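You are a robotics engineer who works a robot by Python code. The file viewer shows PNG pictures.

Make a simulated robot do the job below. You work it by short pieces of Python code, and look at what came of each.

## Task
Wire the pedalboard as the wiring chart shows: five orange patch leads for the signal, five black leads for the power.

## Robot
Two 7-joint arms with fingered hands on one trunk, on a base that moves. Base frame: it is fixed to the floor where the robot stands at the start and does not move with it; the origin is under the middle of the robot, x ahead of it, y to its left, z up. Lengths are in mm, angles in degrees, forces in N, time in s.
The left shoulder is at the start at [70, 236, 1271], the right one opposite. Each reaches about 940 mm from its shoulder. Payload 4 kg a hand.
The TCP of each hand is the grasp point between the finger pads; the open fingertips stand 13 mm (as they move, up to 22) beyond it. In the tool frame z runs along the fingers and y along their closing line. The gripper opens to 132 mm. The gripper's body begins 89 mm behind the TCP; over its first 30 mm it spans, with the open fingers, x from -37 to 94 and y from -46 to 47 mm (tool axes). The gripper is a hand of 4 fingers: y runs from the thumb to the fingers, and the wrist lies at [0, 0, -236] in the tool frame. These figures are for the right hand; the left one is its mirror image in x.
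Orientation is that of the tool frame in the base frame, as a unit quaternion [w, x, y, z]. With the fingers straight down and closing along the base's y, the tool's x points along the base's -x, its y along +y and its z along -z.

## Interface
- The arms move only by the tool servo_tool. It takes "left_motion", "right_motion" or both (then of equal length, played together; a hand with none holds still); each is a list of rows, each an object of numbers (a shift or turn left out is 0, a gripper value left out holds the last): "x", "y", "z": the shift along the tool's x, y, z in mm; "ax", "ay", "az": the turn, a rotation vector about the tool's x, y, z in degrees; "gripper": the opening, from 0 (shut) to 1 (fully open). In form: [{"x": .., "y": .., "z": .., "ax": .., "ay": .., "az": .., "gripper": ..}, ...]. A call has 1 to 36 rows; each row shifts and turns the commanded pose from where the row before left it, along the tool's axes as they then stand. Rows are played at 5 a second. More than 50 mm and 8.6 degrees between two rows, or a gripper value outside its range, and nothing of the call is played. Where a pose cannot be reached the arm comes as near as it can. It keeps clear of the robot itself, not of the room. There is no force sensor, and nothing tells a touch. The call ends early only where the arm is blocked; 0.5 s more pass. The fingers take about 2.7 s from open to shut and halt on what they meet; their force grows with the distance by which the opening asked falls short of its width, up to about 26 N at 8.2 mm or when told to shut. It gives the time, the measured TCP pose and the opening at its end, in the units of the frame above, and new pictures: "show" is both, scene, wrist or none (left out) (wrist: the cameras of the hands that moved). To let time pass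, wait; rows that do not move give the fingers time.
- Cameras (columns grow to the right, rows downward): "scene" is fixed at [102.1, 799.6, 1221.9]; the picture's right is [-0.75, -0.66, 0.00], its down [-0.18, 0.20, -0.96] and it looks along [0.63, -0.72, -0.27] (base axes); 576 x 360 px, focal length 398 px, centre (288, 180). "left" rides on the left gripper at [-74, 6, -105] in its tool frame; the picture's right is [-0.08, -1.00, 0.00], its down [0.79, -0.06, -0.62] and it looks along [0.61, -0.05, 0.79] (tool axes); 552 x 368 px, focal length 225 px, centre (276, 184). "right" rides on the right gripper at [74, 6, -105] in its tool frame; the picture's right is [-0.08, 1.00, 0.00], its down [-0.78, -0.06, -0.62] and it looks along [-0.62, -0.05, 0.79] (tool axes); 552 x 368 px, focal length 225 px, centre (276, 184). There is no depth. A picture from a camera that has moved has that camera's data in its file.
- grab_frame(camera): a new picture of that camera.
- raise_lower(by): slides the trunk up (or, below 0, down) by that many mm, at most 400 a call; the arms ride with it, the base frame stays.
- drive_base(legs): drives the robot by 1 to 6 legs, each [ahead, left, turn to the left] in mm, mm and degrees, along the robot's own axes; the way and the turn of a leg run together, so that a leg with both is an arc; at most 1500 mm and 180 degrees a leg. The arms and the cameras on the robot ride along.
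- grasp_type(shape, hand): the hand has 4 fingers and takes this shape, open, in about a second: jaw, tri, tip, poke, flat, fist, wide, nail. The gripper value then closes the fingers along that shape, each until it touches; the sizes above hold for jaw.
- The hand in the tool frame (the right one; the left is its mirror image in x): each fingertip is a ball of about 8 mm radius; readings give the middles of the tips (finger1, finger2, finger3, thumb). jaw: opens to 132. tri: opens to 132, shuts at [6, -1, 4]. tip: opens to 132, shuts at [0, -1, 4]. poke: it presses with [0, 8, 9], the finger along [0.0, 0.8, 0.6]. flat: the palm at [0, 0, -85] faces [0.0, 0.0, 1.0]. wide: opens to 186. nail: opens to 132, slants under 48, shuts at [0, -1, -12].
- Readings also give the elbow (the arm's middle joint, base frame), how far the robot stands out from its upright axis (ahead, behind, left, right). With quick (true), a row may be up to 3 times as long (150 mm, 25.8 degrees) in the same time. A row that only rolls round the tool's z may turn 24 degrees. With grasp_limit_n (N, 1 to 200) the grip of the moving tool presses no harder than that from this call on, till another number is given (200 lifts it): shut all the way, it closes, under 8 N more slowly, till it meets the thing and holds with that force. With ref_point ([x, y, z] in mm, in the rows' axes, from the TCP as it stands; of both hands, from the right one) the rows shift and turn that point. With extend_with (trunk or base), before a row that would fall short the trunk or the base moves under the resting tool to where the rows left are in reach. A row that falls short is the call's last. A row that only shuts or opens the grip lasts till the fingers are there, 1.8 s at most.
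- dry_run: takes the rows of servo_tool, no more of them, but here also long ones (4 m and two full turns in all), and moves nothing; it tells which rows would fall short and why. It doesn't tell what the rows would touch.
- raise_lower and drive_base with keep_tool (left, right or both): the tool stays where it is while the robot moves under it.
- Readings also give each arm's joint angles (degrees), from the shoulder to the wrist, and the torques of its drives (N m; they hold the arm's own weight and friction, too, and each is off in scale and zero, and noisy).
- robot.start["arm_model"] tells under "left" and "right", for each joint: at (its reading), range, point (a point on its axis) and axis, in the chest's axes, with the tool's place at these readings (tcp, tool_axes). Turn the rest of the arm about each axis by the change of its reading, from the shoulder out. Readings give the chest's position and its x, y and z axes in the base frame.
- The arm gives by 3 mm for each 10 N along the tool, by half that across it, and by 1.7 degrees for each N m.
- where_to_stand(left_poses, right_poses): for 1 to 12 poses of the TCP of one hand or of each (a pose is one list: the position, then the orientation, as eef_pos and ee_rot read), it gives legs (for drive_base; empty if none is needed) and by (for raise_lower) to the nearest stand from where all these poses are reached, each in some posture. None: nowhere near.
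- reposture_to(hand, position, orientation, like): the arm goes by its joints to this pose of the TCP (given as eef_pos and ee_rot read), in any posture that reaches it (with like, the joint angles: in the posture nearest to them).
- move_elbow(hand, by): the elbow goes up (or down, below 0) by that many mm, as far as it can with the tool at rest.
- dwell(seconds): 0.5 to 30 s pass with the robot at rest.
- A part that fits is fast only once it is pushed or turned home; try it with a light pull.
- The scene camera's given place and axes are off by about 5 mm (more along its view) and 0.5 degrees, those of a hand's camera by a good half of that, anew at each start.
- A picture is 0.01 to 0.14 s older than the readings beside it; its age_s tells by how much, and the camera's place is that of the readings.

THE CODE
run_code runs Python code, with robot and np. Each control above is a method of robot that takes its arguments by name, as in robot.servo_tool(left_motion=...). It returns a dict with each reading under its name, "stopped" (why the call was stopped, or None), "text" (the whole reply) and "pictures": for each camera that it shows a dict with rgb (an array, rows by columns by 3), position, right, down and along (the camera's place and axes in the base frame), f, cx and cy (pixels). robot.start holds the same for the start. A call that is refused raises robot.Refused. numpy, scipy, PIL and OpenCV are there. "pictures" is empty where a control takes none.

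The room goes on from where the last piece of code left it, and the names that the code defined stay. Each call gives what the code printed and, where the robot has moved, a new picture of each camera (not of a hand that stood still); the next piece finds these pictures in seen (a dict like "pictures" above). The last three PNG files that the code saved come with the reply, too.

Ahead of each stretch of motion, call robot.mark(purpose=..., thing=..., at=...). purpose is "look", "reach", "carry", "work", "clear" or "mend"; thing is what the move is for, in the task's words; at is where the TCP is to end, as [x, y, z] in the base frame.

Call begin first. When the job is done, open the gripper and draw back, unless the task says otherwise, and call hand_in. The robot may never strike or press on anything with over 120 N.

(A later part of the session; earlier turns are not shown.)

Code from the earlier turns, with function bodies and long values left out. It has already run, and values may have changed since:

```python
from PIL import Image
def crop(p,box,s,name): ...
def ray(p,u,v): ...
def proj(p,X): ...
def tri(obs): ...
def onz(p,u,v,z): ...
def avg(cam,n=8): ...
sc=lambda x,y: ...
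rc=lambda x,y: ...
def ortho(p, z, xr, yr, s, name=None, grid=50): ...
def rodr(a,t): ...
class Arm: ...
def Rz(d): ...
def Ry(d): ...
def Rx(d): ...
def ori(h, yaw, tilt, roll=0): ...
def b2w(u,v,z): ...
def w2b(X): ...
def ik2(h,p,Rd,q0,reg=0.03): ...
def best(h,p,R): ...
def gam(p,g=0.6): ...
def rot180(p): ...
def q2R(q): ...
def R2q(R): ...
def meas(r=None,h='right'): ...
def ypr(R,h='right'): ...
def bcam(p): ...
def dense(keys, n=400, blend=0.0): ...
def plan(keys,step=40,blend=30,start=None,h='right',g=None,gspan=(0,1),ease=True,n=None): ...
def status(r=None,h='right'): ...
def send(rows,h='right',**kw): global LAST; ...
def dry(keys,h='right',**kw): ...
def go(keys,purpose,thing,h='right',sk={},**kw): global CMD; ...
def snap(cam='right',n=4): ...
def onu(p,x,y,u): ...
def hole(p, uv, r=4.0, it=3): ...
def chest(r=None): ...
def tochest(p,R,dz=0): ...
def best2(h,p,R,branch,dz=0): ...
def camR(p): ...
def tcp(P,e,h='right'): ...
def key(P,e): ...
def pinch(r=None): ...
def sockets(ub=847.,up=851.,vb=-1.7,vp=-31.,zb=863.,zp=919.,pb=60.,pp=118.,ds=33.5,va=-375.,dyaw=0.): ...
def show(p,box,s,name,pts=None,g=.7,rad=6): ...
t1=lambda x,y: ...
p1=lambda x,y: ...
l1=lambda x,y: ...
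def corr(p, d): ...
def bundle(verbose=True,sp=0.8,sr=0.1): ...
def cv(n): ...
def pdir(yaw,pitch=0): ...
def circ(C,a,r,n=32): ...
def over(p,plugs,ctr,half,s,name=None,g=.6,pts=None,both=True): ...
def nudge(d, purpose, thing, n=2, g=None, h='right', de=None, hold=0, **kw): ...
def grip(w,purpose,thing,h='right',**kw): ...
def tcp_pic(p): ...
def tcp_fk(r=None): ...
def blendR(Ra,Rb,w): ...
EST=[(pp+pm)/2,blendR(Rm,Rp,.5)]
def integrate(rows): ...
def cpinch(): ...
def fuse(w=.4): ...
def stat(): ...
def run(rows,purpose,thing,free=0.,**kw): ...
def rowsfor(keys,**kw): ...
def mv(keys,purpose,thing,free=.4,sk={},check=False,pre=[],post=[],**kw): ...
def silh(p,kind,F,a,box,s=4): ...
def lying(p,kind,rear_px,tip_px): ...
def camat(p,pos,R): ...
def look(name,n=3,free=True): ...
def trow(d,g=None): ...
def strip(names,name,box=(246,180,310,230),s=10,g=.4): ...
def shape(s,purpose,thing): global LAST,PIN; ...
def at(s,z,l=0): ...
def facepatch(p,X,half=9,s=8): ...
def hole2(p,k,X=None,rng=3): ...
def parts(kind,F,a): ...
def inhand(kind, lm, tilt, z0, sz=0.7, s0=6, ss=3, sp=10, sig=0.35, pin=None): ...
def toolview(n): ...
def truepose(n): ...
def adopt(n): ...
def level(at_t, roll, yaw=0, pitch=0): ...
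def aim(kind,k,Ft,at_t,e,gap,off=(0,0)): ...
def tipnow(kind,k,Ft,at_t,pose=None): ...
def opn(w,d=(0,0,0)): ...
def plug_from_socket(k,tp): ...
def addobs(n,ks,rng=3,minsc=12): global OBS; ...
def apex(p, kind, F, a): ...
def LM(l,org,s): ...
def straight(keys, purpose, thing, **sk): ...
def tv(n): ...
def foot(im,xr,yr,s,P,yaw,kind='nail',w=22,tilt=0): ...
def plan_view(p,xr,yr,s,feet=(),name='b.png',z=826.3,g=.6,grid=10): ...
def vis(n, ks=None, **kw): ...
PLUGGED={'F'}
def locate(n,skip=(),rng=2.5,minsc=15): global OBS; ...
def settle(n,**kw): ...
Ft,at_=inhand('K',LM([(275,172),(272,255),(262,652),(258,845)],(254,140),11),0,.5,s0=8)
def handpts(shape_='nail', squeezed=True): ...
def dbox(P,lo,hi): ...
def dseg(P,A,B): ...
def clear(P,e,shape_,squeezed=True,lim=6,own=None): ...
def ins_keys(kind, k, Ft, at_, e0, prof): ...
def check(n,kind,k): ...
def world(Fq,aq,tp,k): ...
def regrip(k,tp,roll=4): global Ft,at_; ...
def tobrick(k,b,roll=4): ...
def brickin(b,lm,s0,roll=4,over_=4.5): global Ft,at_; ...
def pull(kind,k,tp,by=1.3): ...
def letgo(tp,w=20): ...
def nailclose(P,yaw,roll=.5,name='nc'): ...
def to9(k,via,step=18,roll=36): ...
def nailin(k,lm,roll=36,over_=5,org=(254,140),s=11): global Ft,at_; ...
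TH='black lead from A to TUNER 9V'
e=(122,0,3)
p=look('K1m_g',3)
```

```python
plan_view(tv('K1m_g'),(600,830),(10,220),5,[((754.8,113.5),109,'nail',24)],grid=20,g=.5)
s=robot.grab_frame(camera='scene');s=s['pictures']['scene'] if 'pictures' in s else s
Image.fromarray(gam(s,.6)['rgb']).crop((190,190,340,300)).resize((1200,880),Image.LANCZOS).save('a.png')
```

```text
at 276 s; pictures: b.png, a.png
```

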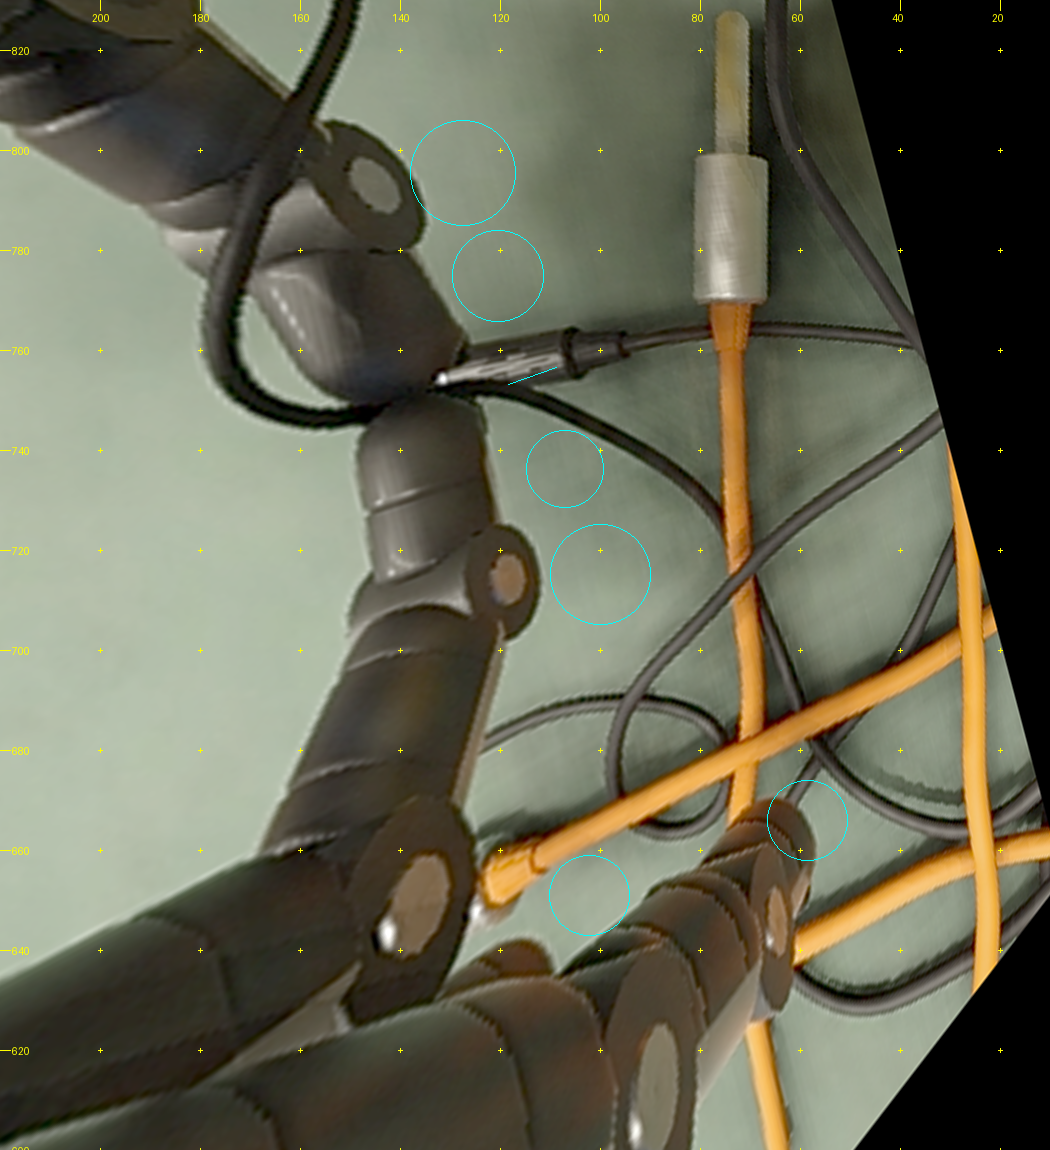

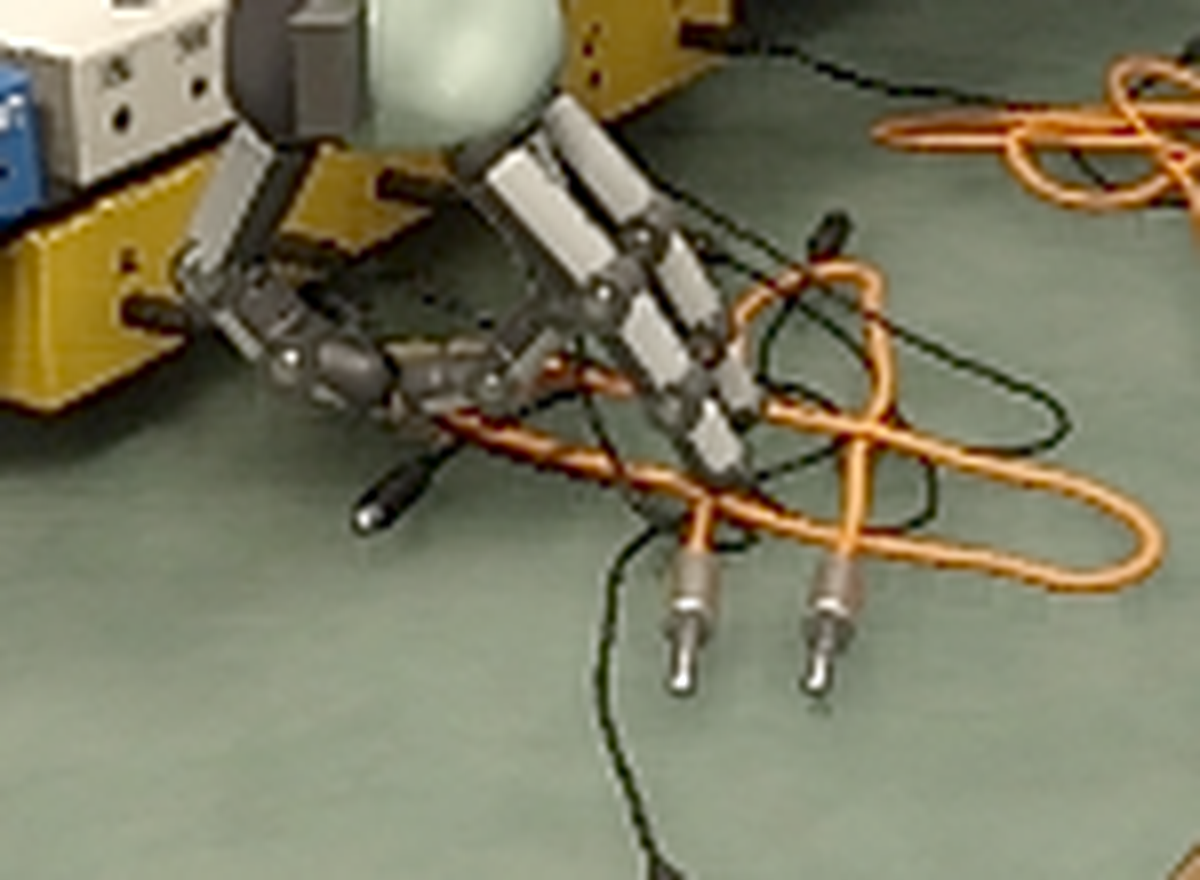

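```python
r=run([trow([1,1,-2],24),dict(x=0.)],'mend',TH,grasp_limit_n=5)
e=(112,0,4)
r=straight([((755.5,116,843),e),((756,116,833),e),((757,114,827),e)],'mend',TH,grasp_limit_n=5)
p=look('K1m_h',3,free=False)
plan_view(tv('K1m_h'),(690,810),(60,170),8,[((757,114),112,'nail',24)])
```

```text
t 276.8 | pinch [754.93 112.45 853.08] meas-cmd [ 0.27 -0.91  0.6 ] ypr [109.26   0.35   1.  ] d [ 0.13  0.23 -0.06] w 22.0 | q [80, 21, -123, 71, -52, 3, -35] tq [20.82, 1.51, 6.76, -0.65, -0.12, -0.05, 0.05]
t 278.0 | pinch [759.7  113.68 828.32] meas-cmd [ 2.74 -0.34  1.31] ypr [111.96  -0.23   3.79] d [-0.04 -0.23 -0.21] w 24.5 | q [76, 16, -125, 61, -52, 8, -41] tq [21.28, 0.68, 5.26, -1.42, -0.09, 0.04, 0.06]
at 278 s; pictures: scene, right, b.png
```

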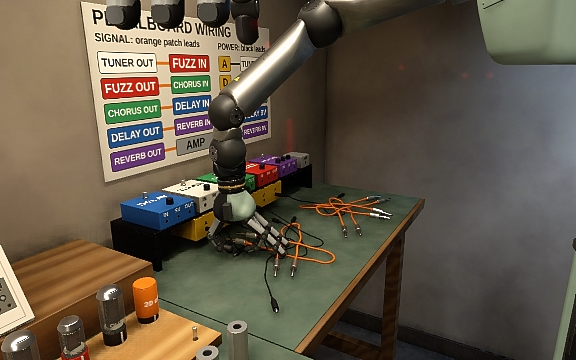

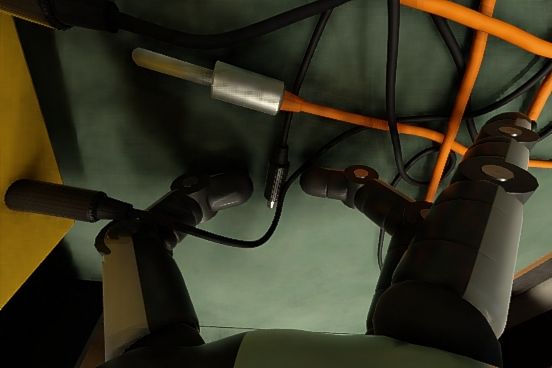

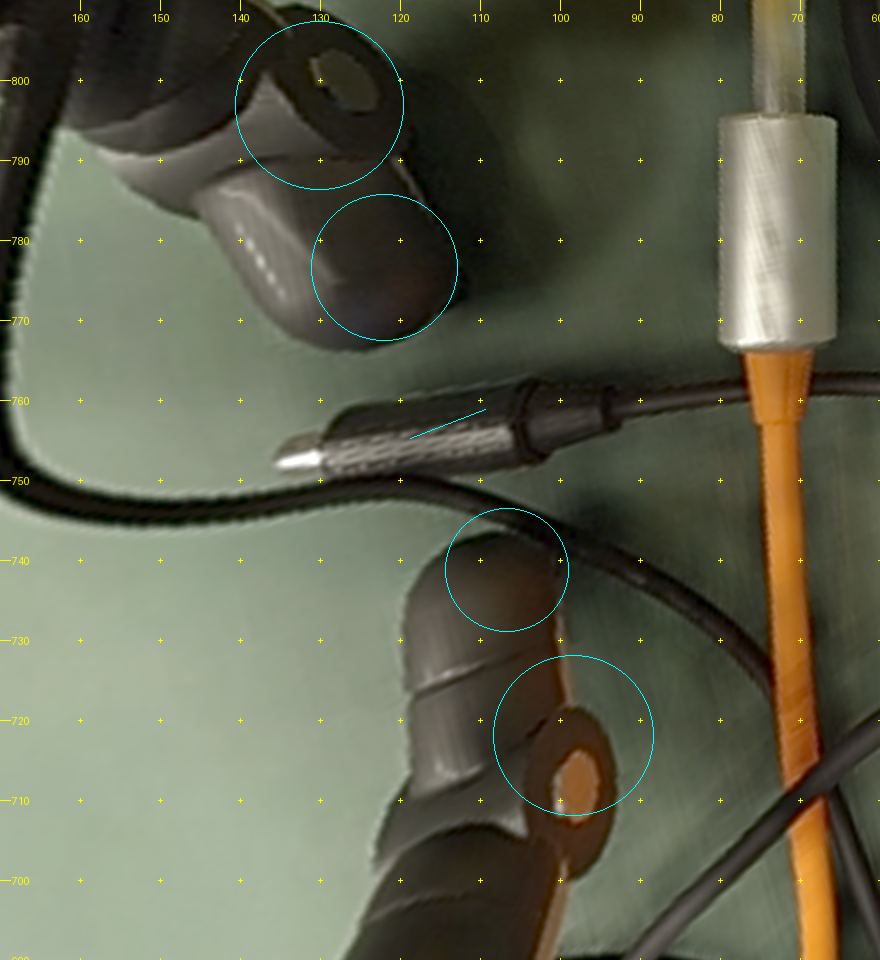

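```python
e=(111,0,3.5)
r=straight([((756,113,824.6),e)],'mend',TH,grasp_limit_n=5)
r=run([dict(gripper=2/132),dict(x=0.)],'mend',TH,grasp_limit_n=5)
print(r['right_fingertips'])
p=look('K1m_i',3,free=False)
show(p,(220,120,340,250),7,'a.png',g=.35)
```

```text
t 279.0 | pinch [758.86 114.39 826.33] meas-cmd [2.92 1.37 1.72] ypr [111.35  -0.18   3.17] d [ 0.35 -0.18 -0.33] w 24.5 | q [76, 17, -124, 61, -52, 7, -40] tq [20.17, 1.29, 5.37, -0.55, -0.23, 0.24, 0.06]
t 282.1 | pinch [757.61 113.43 828.42] meas-cmd [1.61 0.41 3.82] ypr [111.2   -0.15   3.59] d [ 0.2  -0.15  0.09] w 5.2 | q [76, 17, -124, 61, -52, 8, -40] tq [19.09, 0.33, 4.43, -2.0, 0.52, -0.46, 0.01]
[[22.7, 92.2, -2.5], [-0.2, 6.4, -12.1], [-23.0, 88.2, -2.3], [-0.4, -16.9, -11.5]]
at 283 s; pictures: scene, right, a.png
```

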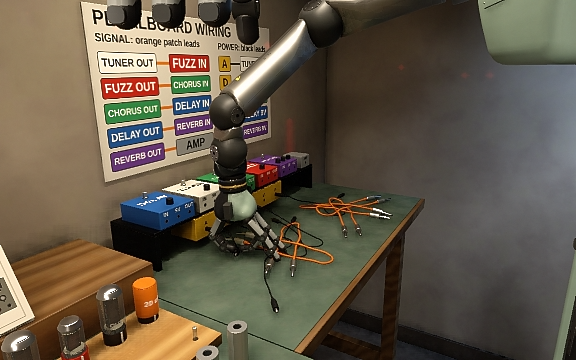

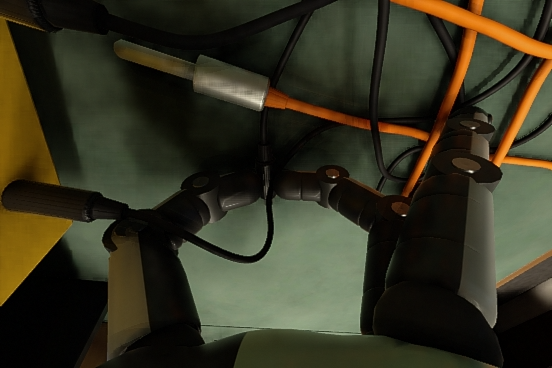

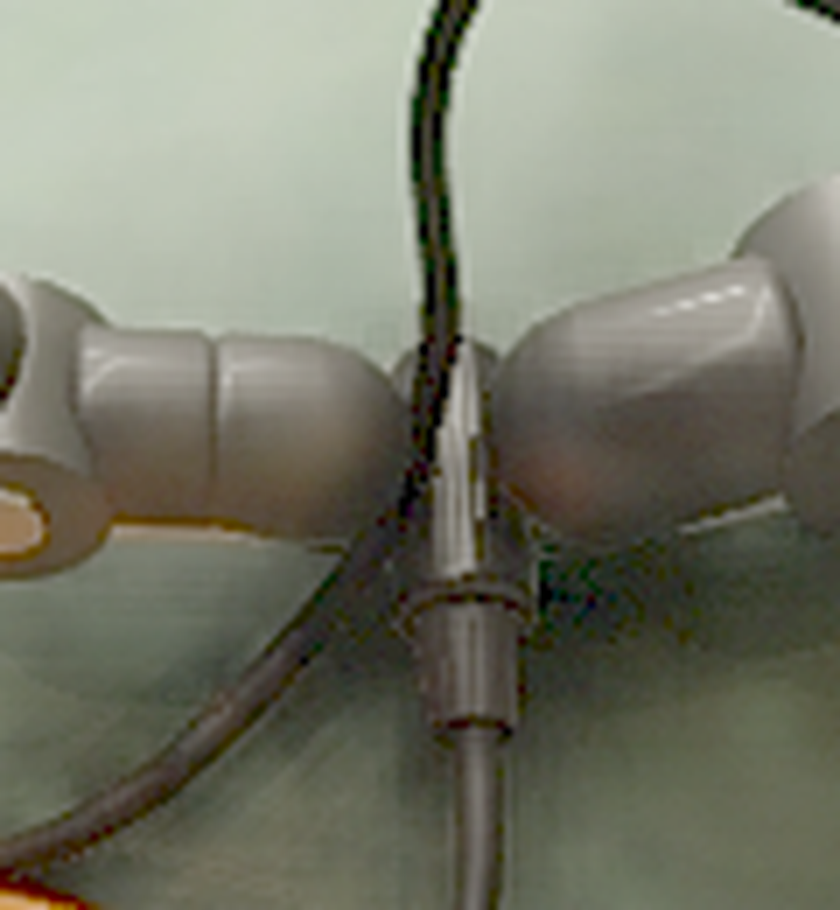

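```python
r=run([trow([0,0,1.5],13),dict(x=0.)],'mend',TH,grasp_limit_n=5)
r=straight([((758.5,106,826.6),(117,0,5)),((760.5,98.5,826.8),(123,0,6))],'mend',TH,grasp_limit_n=5)
r=run([dict(gripper=5.5/132),dict(x=0.)],'mend',TH,grasp_limit_n=5)
print(r['right_fingertips'])
p=look('K1m_j',3,free=False)
show(p,(220,120,340,250),7,'a.png',g=.35)
```

```text
t 283.5 | pinch [756.44 112.83 826.33] meas-cmd [ 0.47 -0.19  0.22] ypr [110.78  -0.25   3.27] d [-0.22 -0.25 -0.23] w 13.5 | q [76, 17, -124, 62, -52, 7, -40] tq [21.05, 1.06, 5.66, -0.64, -0.13, 0.06, 0.05]
t 284.6 | pinch [761.86  98.98 826.76] meas-cmd [ 1.39  0.5  -0.05] ypr [123.27   0.06   5.75] d [ 0.27  0.06 -0.25] w 13.1 | q [76, 16, -126, 59, -53, 11, -53] tq [20.63, 0.37, 4.96, -1.94, -0.48, -0.05, 0.11]
t 285.7 | pinch [761.82  98.71 827.05] meas-cmd [1.33 0.21 0.25] ypr [123.16  -0.03   5.96] d [ 0.16 -0.03 -0.04] w 10.0 | q [76, 16, -126, 59, -53, 11, -53] tq [20.55, 0.26, 4.63, -1.54, -0.24, 0.07, 0.01]
[[22.7, 94.6, -6.3], [0.4, 11.0, -12.8], [-23.0, 91.0, -3.8], [-0.1, -13.3, -12.7]]
at 286 s; pictures: scene, right, a.png
```

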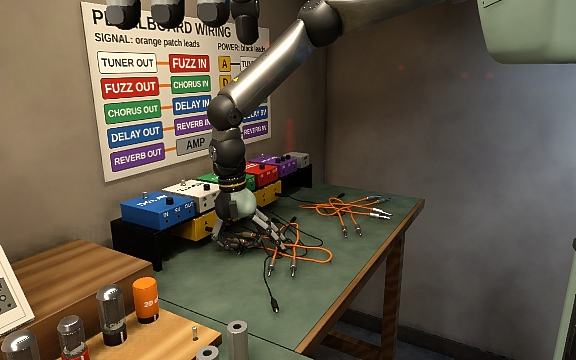

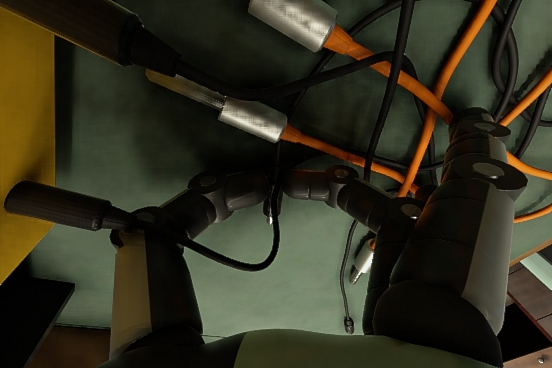

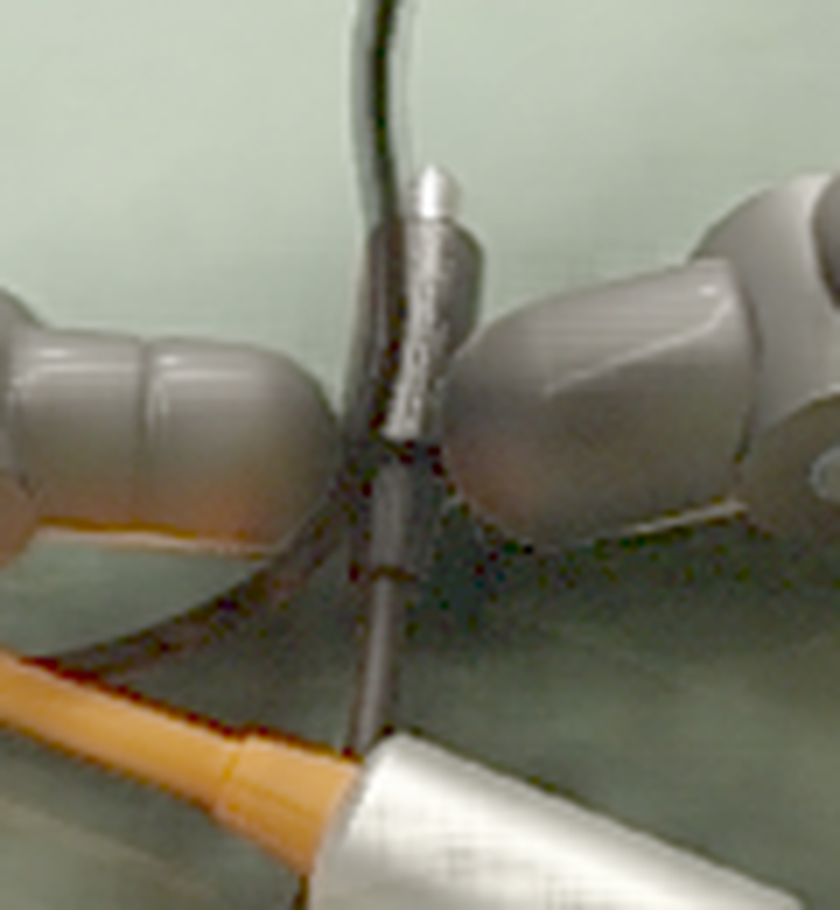

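```python
r=straight([((757,106,827),(120,0,7)),((752.5,116,827.2),(116,0,7.5)),((748.5,128,827.2),(111,0,7.5))],'mend',TH,grasp_limit_n=2.5)
print(r['right_fingertips'])
p=look('K1m_k',3,free=False)
show(p,(200,100,360,260),5.5,'a.png',g=.35)
```

```text
t 287.3 | pinch [750.26 126.69 827.7 ] meas-cmd [ 1.75 -1.36  0.5 ] ypr [110.91  -0.33   7.69] d [-0.09 -0.33  0.19] w 7.0 | q [74, 12, -122, 53, -57, 13, -43] tq [20.42, -0.71, 5.74, -0.83, 0.21, 0.26, 0.19]
[[23.1, 92.3, -4.6], [0.0, 10.2, -11.9], [-23.1, 91.1, -3.5], [0.2, -13.0, -13.2]]
at 287 s; pictures: scene, right, a.png
```

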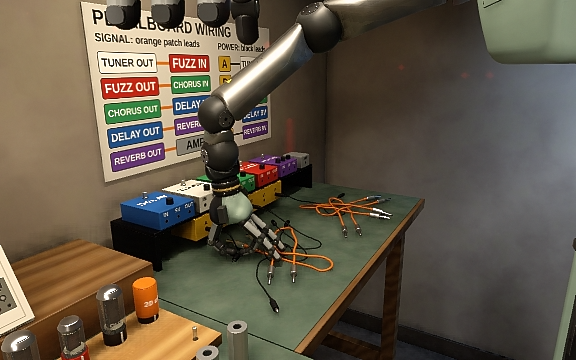

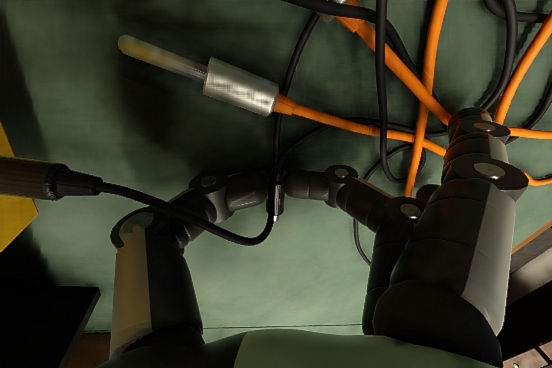

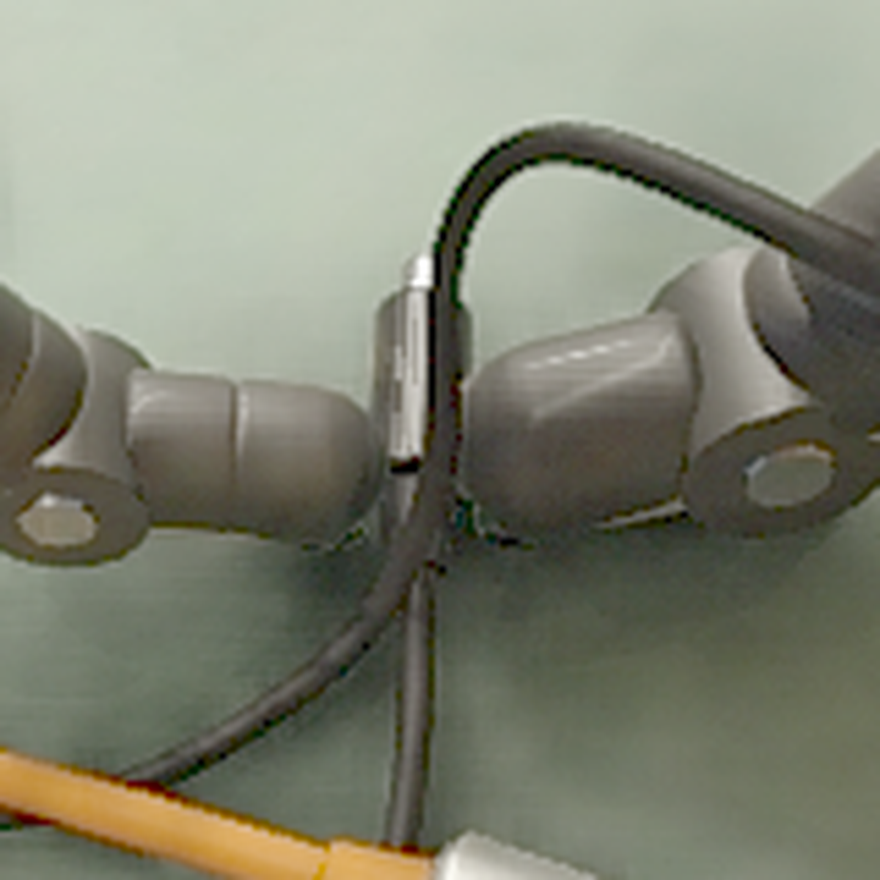

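```python
r=straight([((749,140,827.3),(104,0,8)),((751,155,827.3),(96,0,8)),((753,172,827.3),(88,0,8)),((753,189,827.3),(80,0,7)),((753,204,827.2),(74,0,5))],'mend',TH,grasp_limit_n=2.5)
print(r['right_fingertips'])
p=look('K1m_l',3,free=False)
show(p,(200,100,360,260),5.5,'a.png',g=.35)
```

```text
t 288.9 | pinch [753.96 203.66 826.09] meas-cmd [ 0.98 -0.37 -1.12] ypr [73.8  -0.22  4.86] d [-0.2  -0.22 -0.14] w 7.1 | q [69, 3, -111, 38, -61, 8, -14] tq [20.27, -1.31, 4.77, -0.2, 0.56, 0.2, 0.08]
[[23.1, 92.3, -4.6], [0.0, 10.2, -11.9], [-22.8, 92.9, -5.5], [0.2, -13.0, -13.2]]
at 290 s; pictures: scene, right, a.png
```

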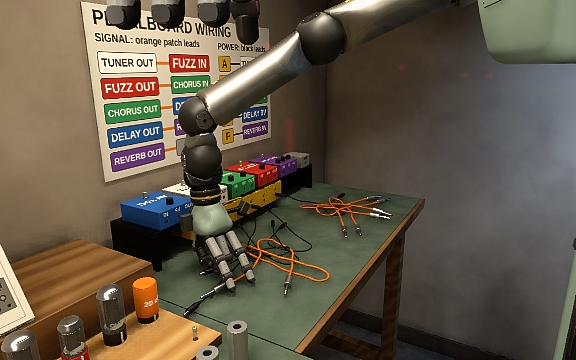

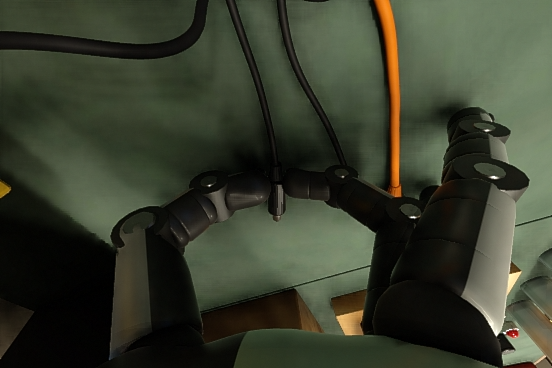

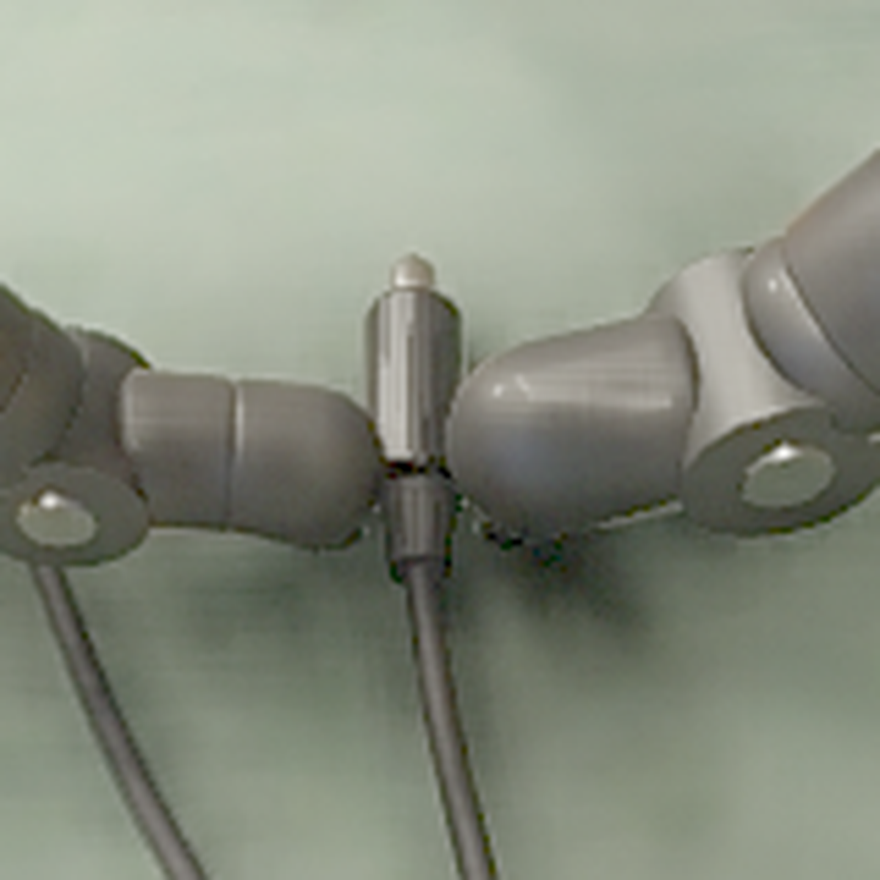

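```python
r=run([trow([0,0,.3],17),dict(x=0.)],'reach',TH,grasp_limit_n=5)
r=straight([((755.3,211.5,827.3),(74,0,2.5))],'reach',TH,grasp_limit_n=5)
p=look('K1m_m',3,free=False)
plan_view(tv('K1m_m'),(620,810),(150,320),5.5,[((755.3,211.5),74,'nail',17)])
s=robot.grab_frame(camera='scene');s=s['pictures']['scene'] if 'pictures' in s else s
Image.fromarray(gam(s,.6)['rgb']).crop((160,210,340,330)).resize((1260,840),Image.LANCZOS).save('a.png')
```

```text
t 291.2 | pinch [754.3  204.3  826.38] meas-cmd [ 1.31  0.28 -1.12] ypr [74.13 -0.13  4.94] d [ 0.13 -0.13 -0.06] w 16.4 | q [69, 4, -111, 38, -61, 8, -14] tq [21.84, -0.82, 4.44, -0.84, -0.14, 0.13, 0.02]
t 291.9 | pinch [756.79 212.58 827.15] meas-cmd [ 1.5   1.08 -0.15] ypr [74.06  0.06  2.44] d [ 0.06  0.06 -0.06] w 16.5 | q [69, 3, -111, 39, -60, 5, -12] tq [21.36, -0.49, 4.75, -1.16, -0.08, 0.31, 0.0]
at 292 s; pictures: scene, right, b.png, a.png
```

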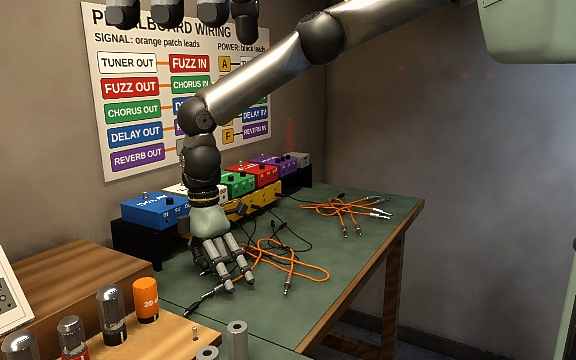

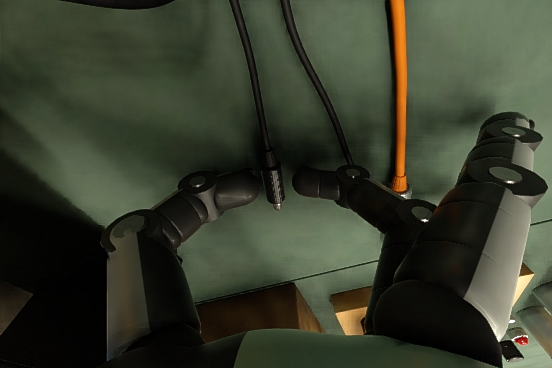

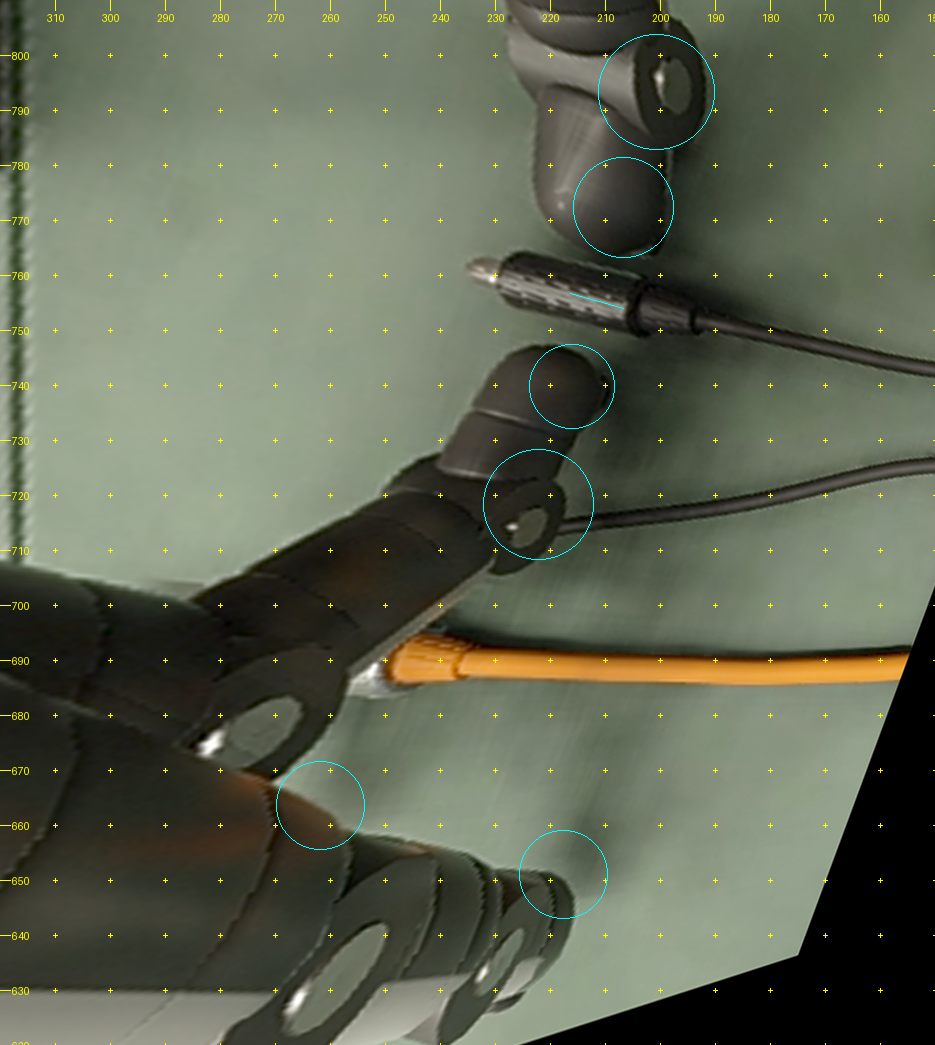

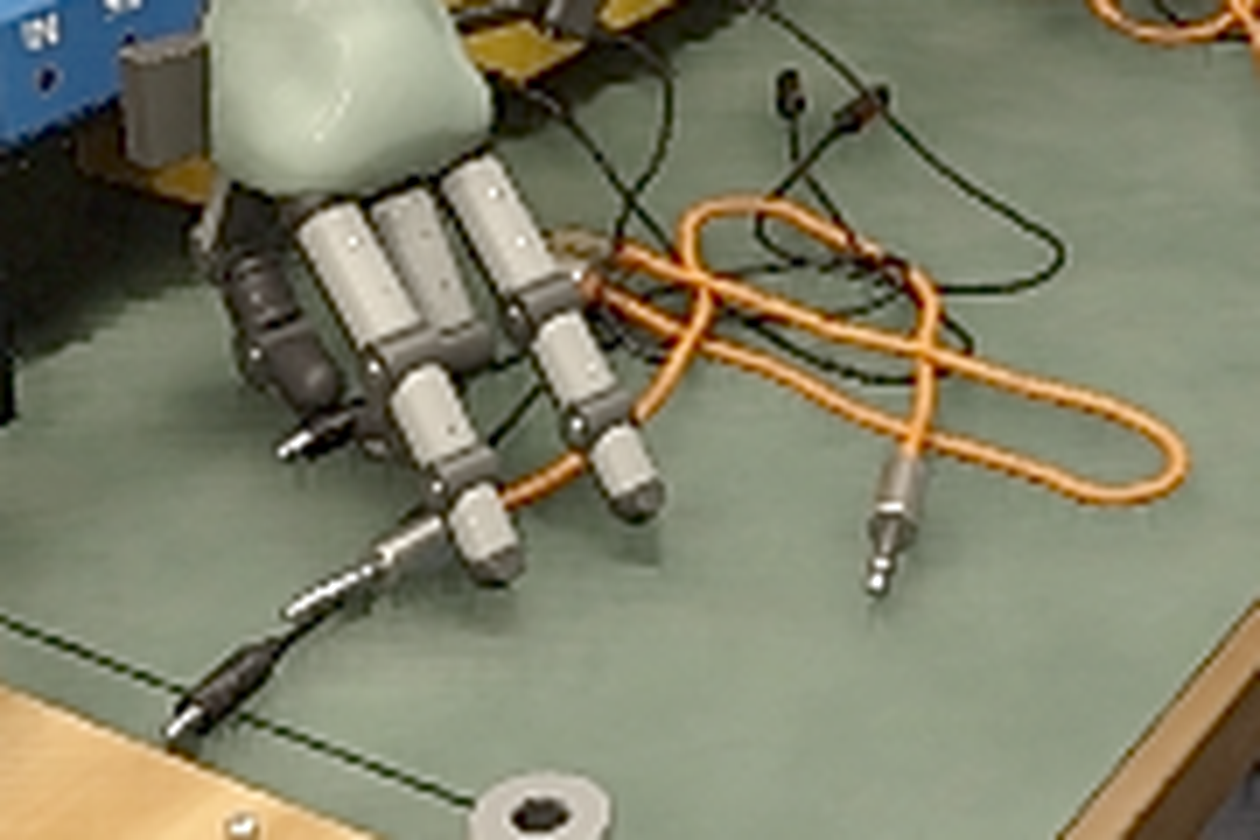

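```python
ok=nailclose((755.3,210.5),75,roll=1.5)
if ok:to9('tun9',[((750,215,885),(58,0,8)),((752,160,915),(25,0,24)),((778,100,923),(5,-2,34))],step=22)
```

```text
t 292.5 | pinch [757.19 210.59 825.07] meas-cmd [1.9  0.11 0.27] ypr [75.03  0.11  1.46] d [ 0.03  0.11 -0.04] w 16.5 | q [69, 3, -112, 40, -59, 4, -12] tq [19.55, -0.87, 3.82, 0.12, -0.39, 0.32, 0.06]
t 293.8 | pinch [755.66 212.03 823.57] meas-cmd [ 0.34  1.53 -1.23] ypr [75.03 -0.06  1.62] d [ 0.03 -0.06  0.12] w 8.5 | q [69, 3, -112, 40, -59, 4, -12] tq [20.51, -0.19, 4.45, -0.15, -0.19, 0.02, -0.05]
t 295.3 | pinch [757.08 209.62 854.98] meas-cmd [ 1.81 -0.9   0.17] ypr [75.03 -0.04  1.3 ] d [ 0.03 -0.04 -0.2 ] w 5.8 | q [72, 7, -109, 49, -62, 1, -9] tq [21.26, -0.96, 5.78, -0.77, -0.12, 0.2, -0.01]
[[22.9, 91.9, -2.5], [0.3, 9.6, -10.7], [-22.8, 90.4, -3.0], [-0.5, -13.9, -13.4]]
t 300.8 | pinch [807.94  81.53 920.21] meas-cmd [ 0.16 -1.75 -1.15] ypr [ 0.09 -3.05 36.01] d [ 0.09 -0.05  0.01] w 2.1 | q [56, 48, -75, 72, -52, 13, 38] tq [17.66, 6.06, 8.73, 2.58, 0.71, 0.55, 0.08]
[[23.1, 77.6, 3.6], [-0.2, 8.8, -10.6], [-23.3, 86.3, -0.3], [-0.2, -11.8, -11.8]]
sockets ['dlyI', 'dly9', 'tunI', 'tun9', 'tunO'] worst px 0.14 | true-cmd [-0.08  0.29 -0.08]
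at 301 s; pictures: scene, right, a.png
```

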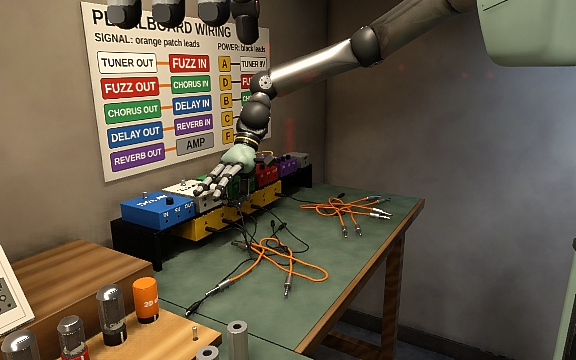

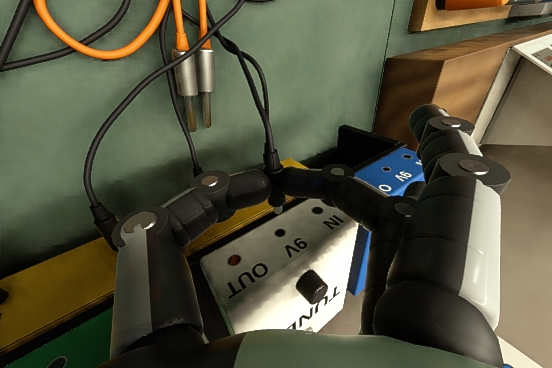

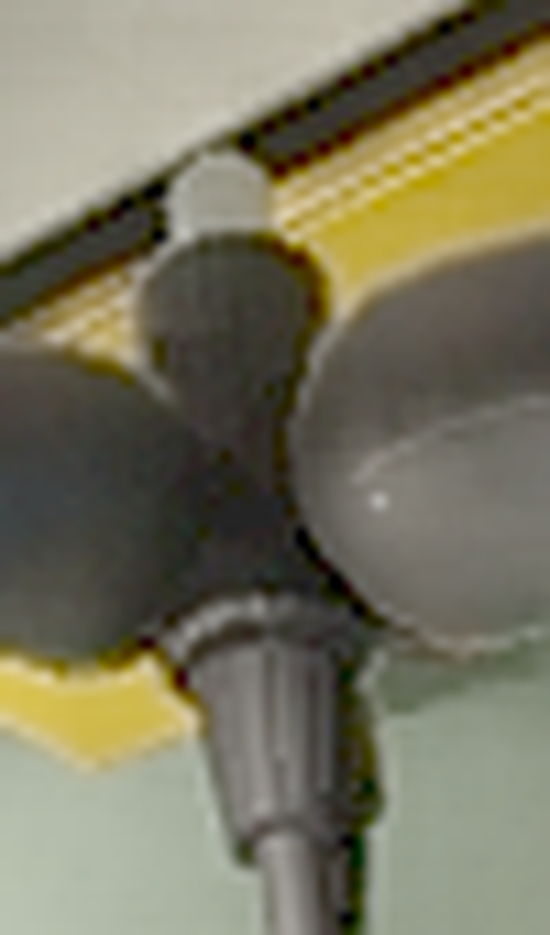

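```python
tp=nailin('tun9',[(220,150),(232,232),(265,638),(287,826)])
```

```text
s,side,drop,pitch,yaw [8.42 0.42 0.5  4.   0.19] sd [0.46 0.11 0.67 0.76 0.34] res [ 0.1  0.1 -0.2 -0.2  0.3  0.2 -0.2 -0.1]
(np.float64(-0.23347830397400254), np.float64(-4.135849033625465), 36)
clear: {'thumb/cho': -1.4, 'thumb/tun': 2.3, 'wingF/dly': 3.2, 'palm/knob-3': 3.5, 'finger/tun': 5.1, 'thumb/shelf': 5.2}
t 303.2 | pinch [832.02  80.64 921.21] meas-cmd [-6.43 -1.99 -0.31] ypr [-0.4  -4.18 35.98] d [-0.16 -0.04 -0.02] w 1.7 | q [59, 43, -77, 62, -55, 17, 34] tq [23.13, 6.47, 10.51, -0.39, 3.49, -0.43, 0.0]
sockets ['dlyI', 'dly9', 'dlyO', 'tunO', 'cho9'] worst px 0.13 | true-cmd [-4.89 -0.49  0.6 ]
tip-socket [ 9.12 -0.57  0.53]
at 304 s; pictures: scene, right, a.png
```

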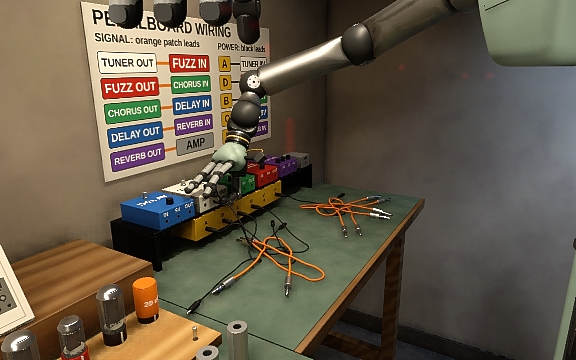

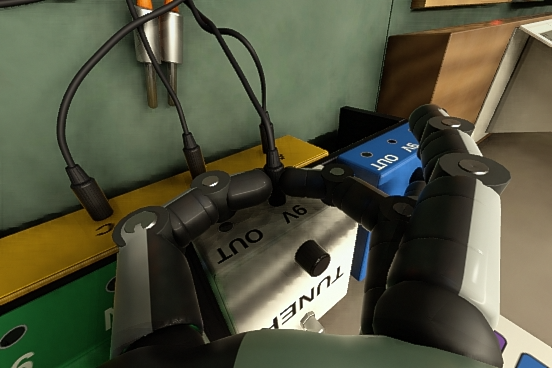

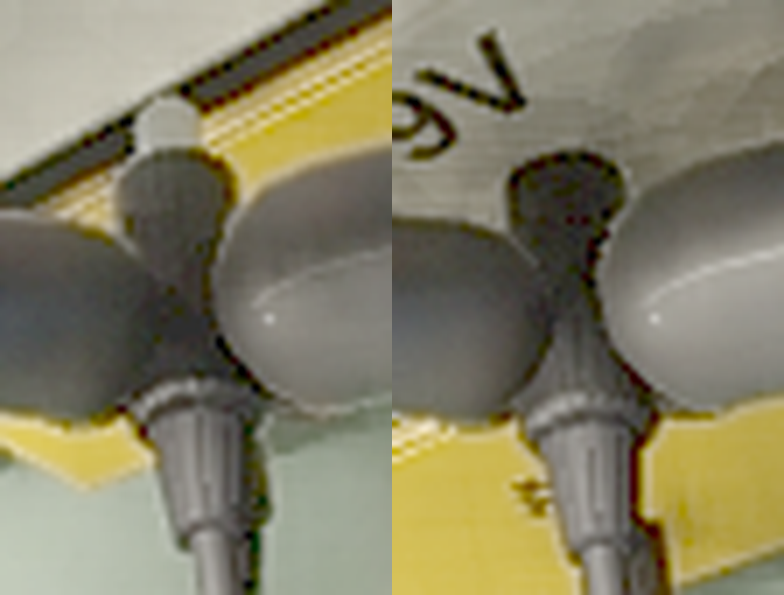

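```python
def nailout(k,tp):
    tp=pull('K',k,tp)
    ok=tipnow('K',k,Ft,at_,tp)[0]>7.8
    strip([k+'_in',k+'_pull'],'a.png',box=(250,140,306,225),s=6,g=.35)
    if ok:
        PLUGGED.add(k);d=tp[0]-EST[0]
        r=run([trow(d*.9,19),dict(x=0.),dict(x=0.)],'clear',TH,grasp_limit_n=200)
    return ok
ok=nailout('tun9',tp)
if ok:
    P0=cpinch();up=-EST[1][:,2];e0=tuple(ypr(EST[1]))
    r=mv([(P0+18*up+[-10,0,0],e0),((775,50,965),(0,8,15)),((745,40,955),(0,12,4))],'clear',TH,step=32,g=.5,gspan=(.3,1),check=True)
    TH='orange lead for TUNER OUT to FUZZ IN'
    shape('tip','reach',TH)
    p=look('O1_a',3);settle('O1_a')
    plan_view(tv('O1_a'),(640,860),(-140,200),3.6,[],grid=20,z=827.8)
```

```text
t 304.5 | pinch [831.82  80.35 921.7 ] meas-cmd [-0.4  -1.93 -0.23] ypr [-0.58 -3.98 36.07] d [-0.34  0.15  0.07] w 1.2 | q [59, 44, -76, 64, -54, 16, 35] tq [19.45, 4.79, 8.19, 2.51, 0.42, 1.23, -0.02]
sockets ['dlyI', 'dly9', 'dlyO', 'tunO', 'cho9'] worst px 0.11 | true-cmd [ 1.11 -0.42  0.74]
tip-socket [ 8.9  -0.91  1.16]
t 306.2 | pinch [833.57  81.44 924.7 ] meas-cmd [ 0.33 -0.46  2.1 ] ypr [-0.44 -3.94 36.07] d [-0.21  0.2   0.07] w 12.5 | q [59, 44, -77, 63, -54, 17, 35] tq [18.94, 5.76, 8.13, 2.23, 0.66, 0.58, 0.06]
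t 308.8 | pinch [746.84  38.37 953.44] meas-cmd [ 1.85 -1.61 -1.56] ypr [-0.06 12.05  4.17] d [-0.06  0.05  0.17] w 55.2 | q [63, 49, -81, 102, -73, -30, 68] tq [16.49, 4.47, 8.3, 2.26, 0.2, 0.0, 0.12]
sockets ['tunI', 'tunO', 'choI', 'cho9', 'choO', 'fuz9', 'fuzO'] worst px 0.11 | true-cmd [ 0.32 -0.49 -0.95]
at 310 s; pictures: scene, right, a.png, b.png
```

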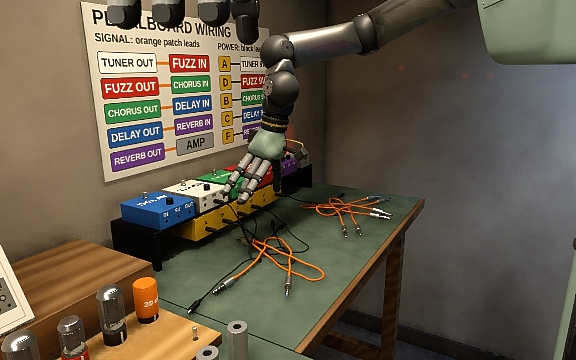

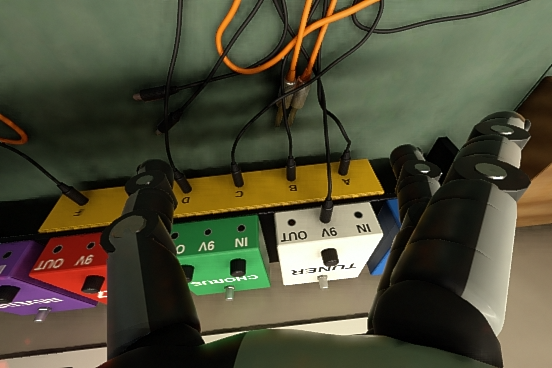

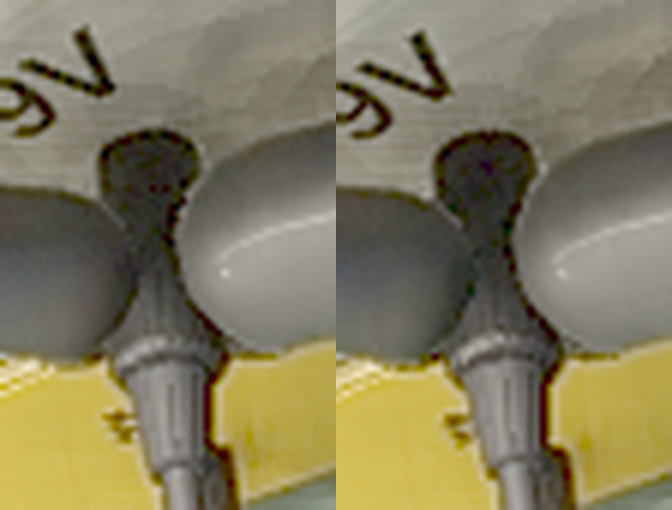

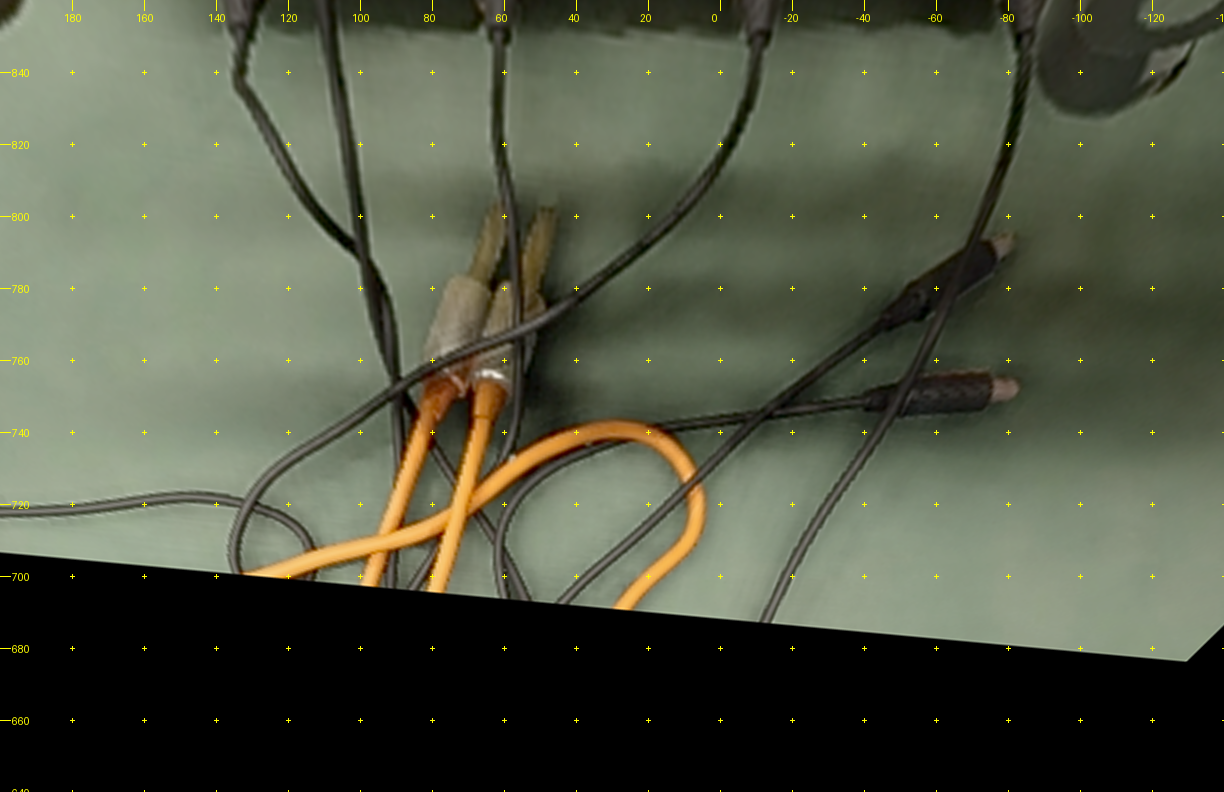

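```python
r=mv([((625,25,925),(0,-3,0))],'look',TH,step=35,check=True)
p=look('heap1',4);settle('heap1')
plan_view(tv('heap1'),(530,830),(-130,190),3.8,[],grid=20,z=824.5,g=.55)
```

```text
t 311.4 | pinch [624.13  25.77 927.41] meas-cmd [-0.88  0.77  2.41] ypr [-0.09 -2.89 -0.07] d [-0.09  0.11 -0.07] w 131.7 | q [73, 47, -99, 113, -74, -17, 85] tq [15.49, 2.14, 8.15, 2.23, -0.1, 0.23, 0.12]
sockets ['tunI', 'tunO', 'choI', 'cho9'] worst px 0.46 | true-cmd [-0.61  0.77  1.46]
at 311 s; pictures: scene, right, b.png
```

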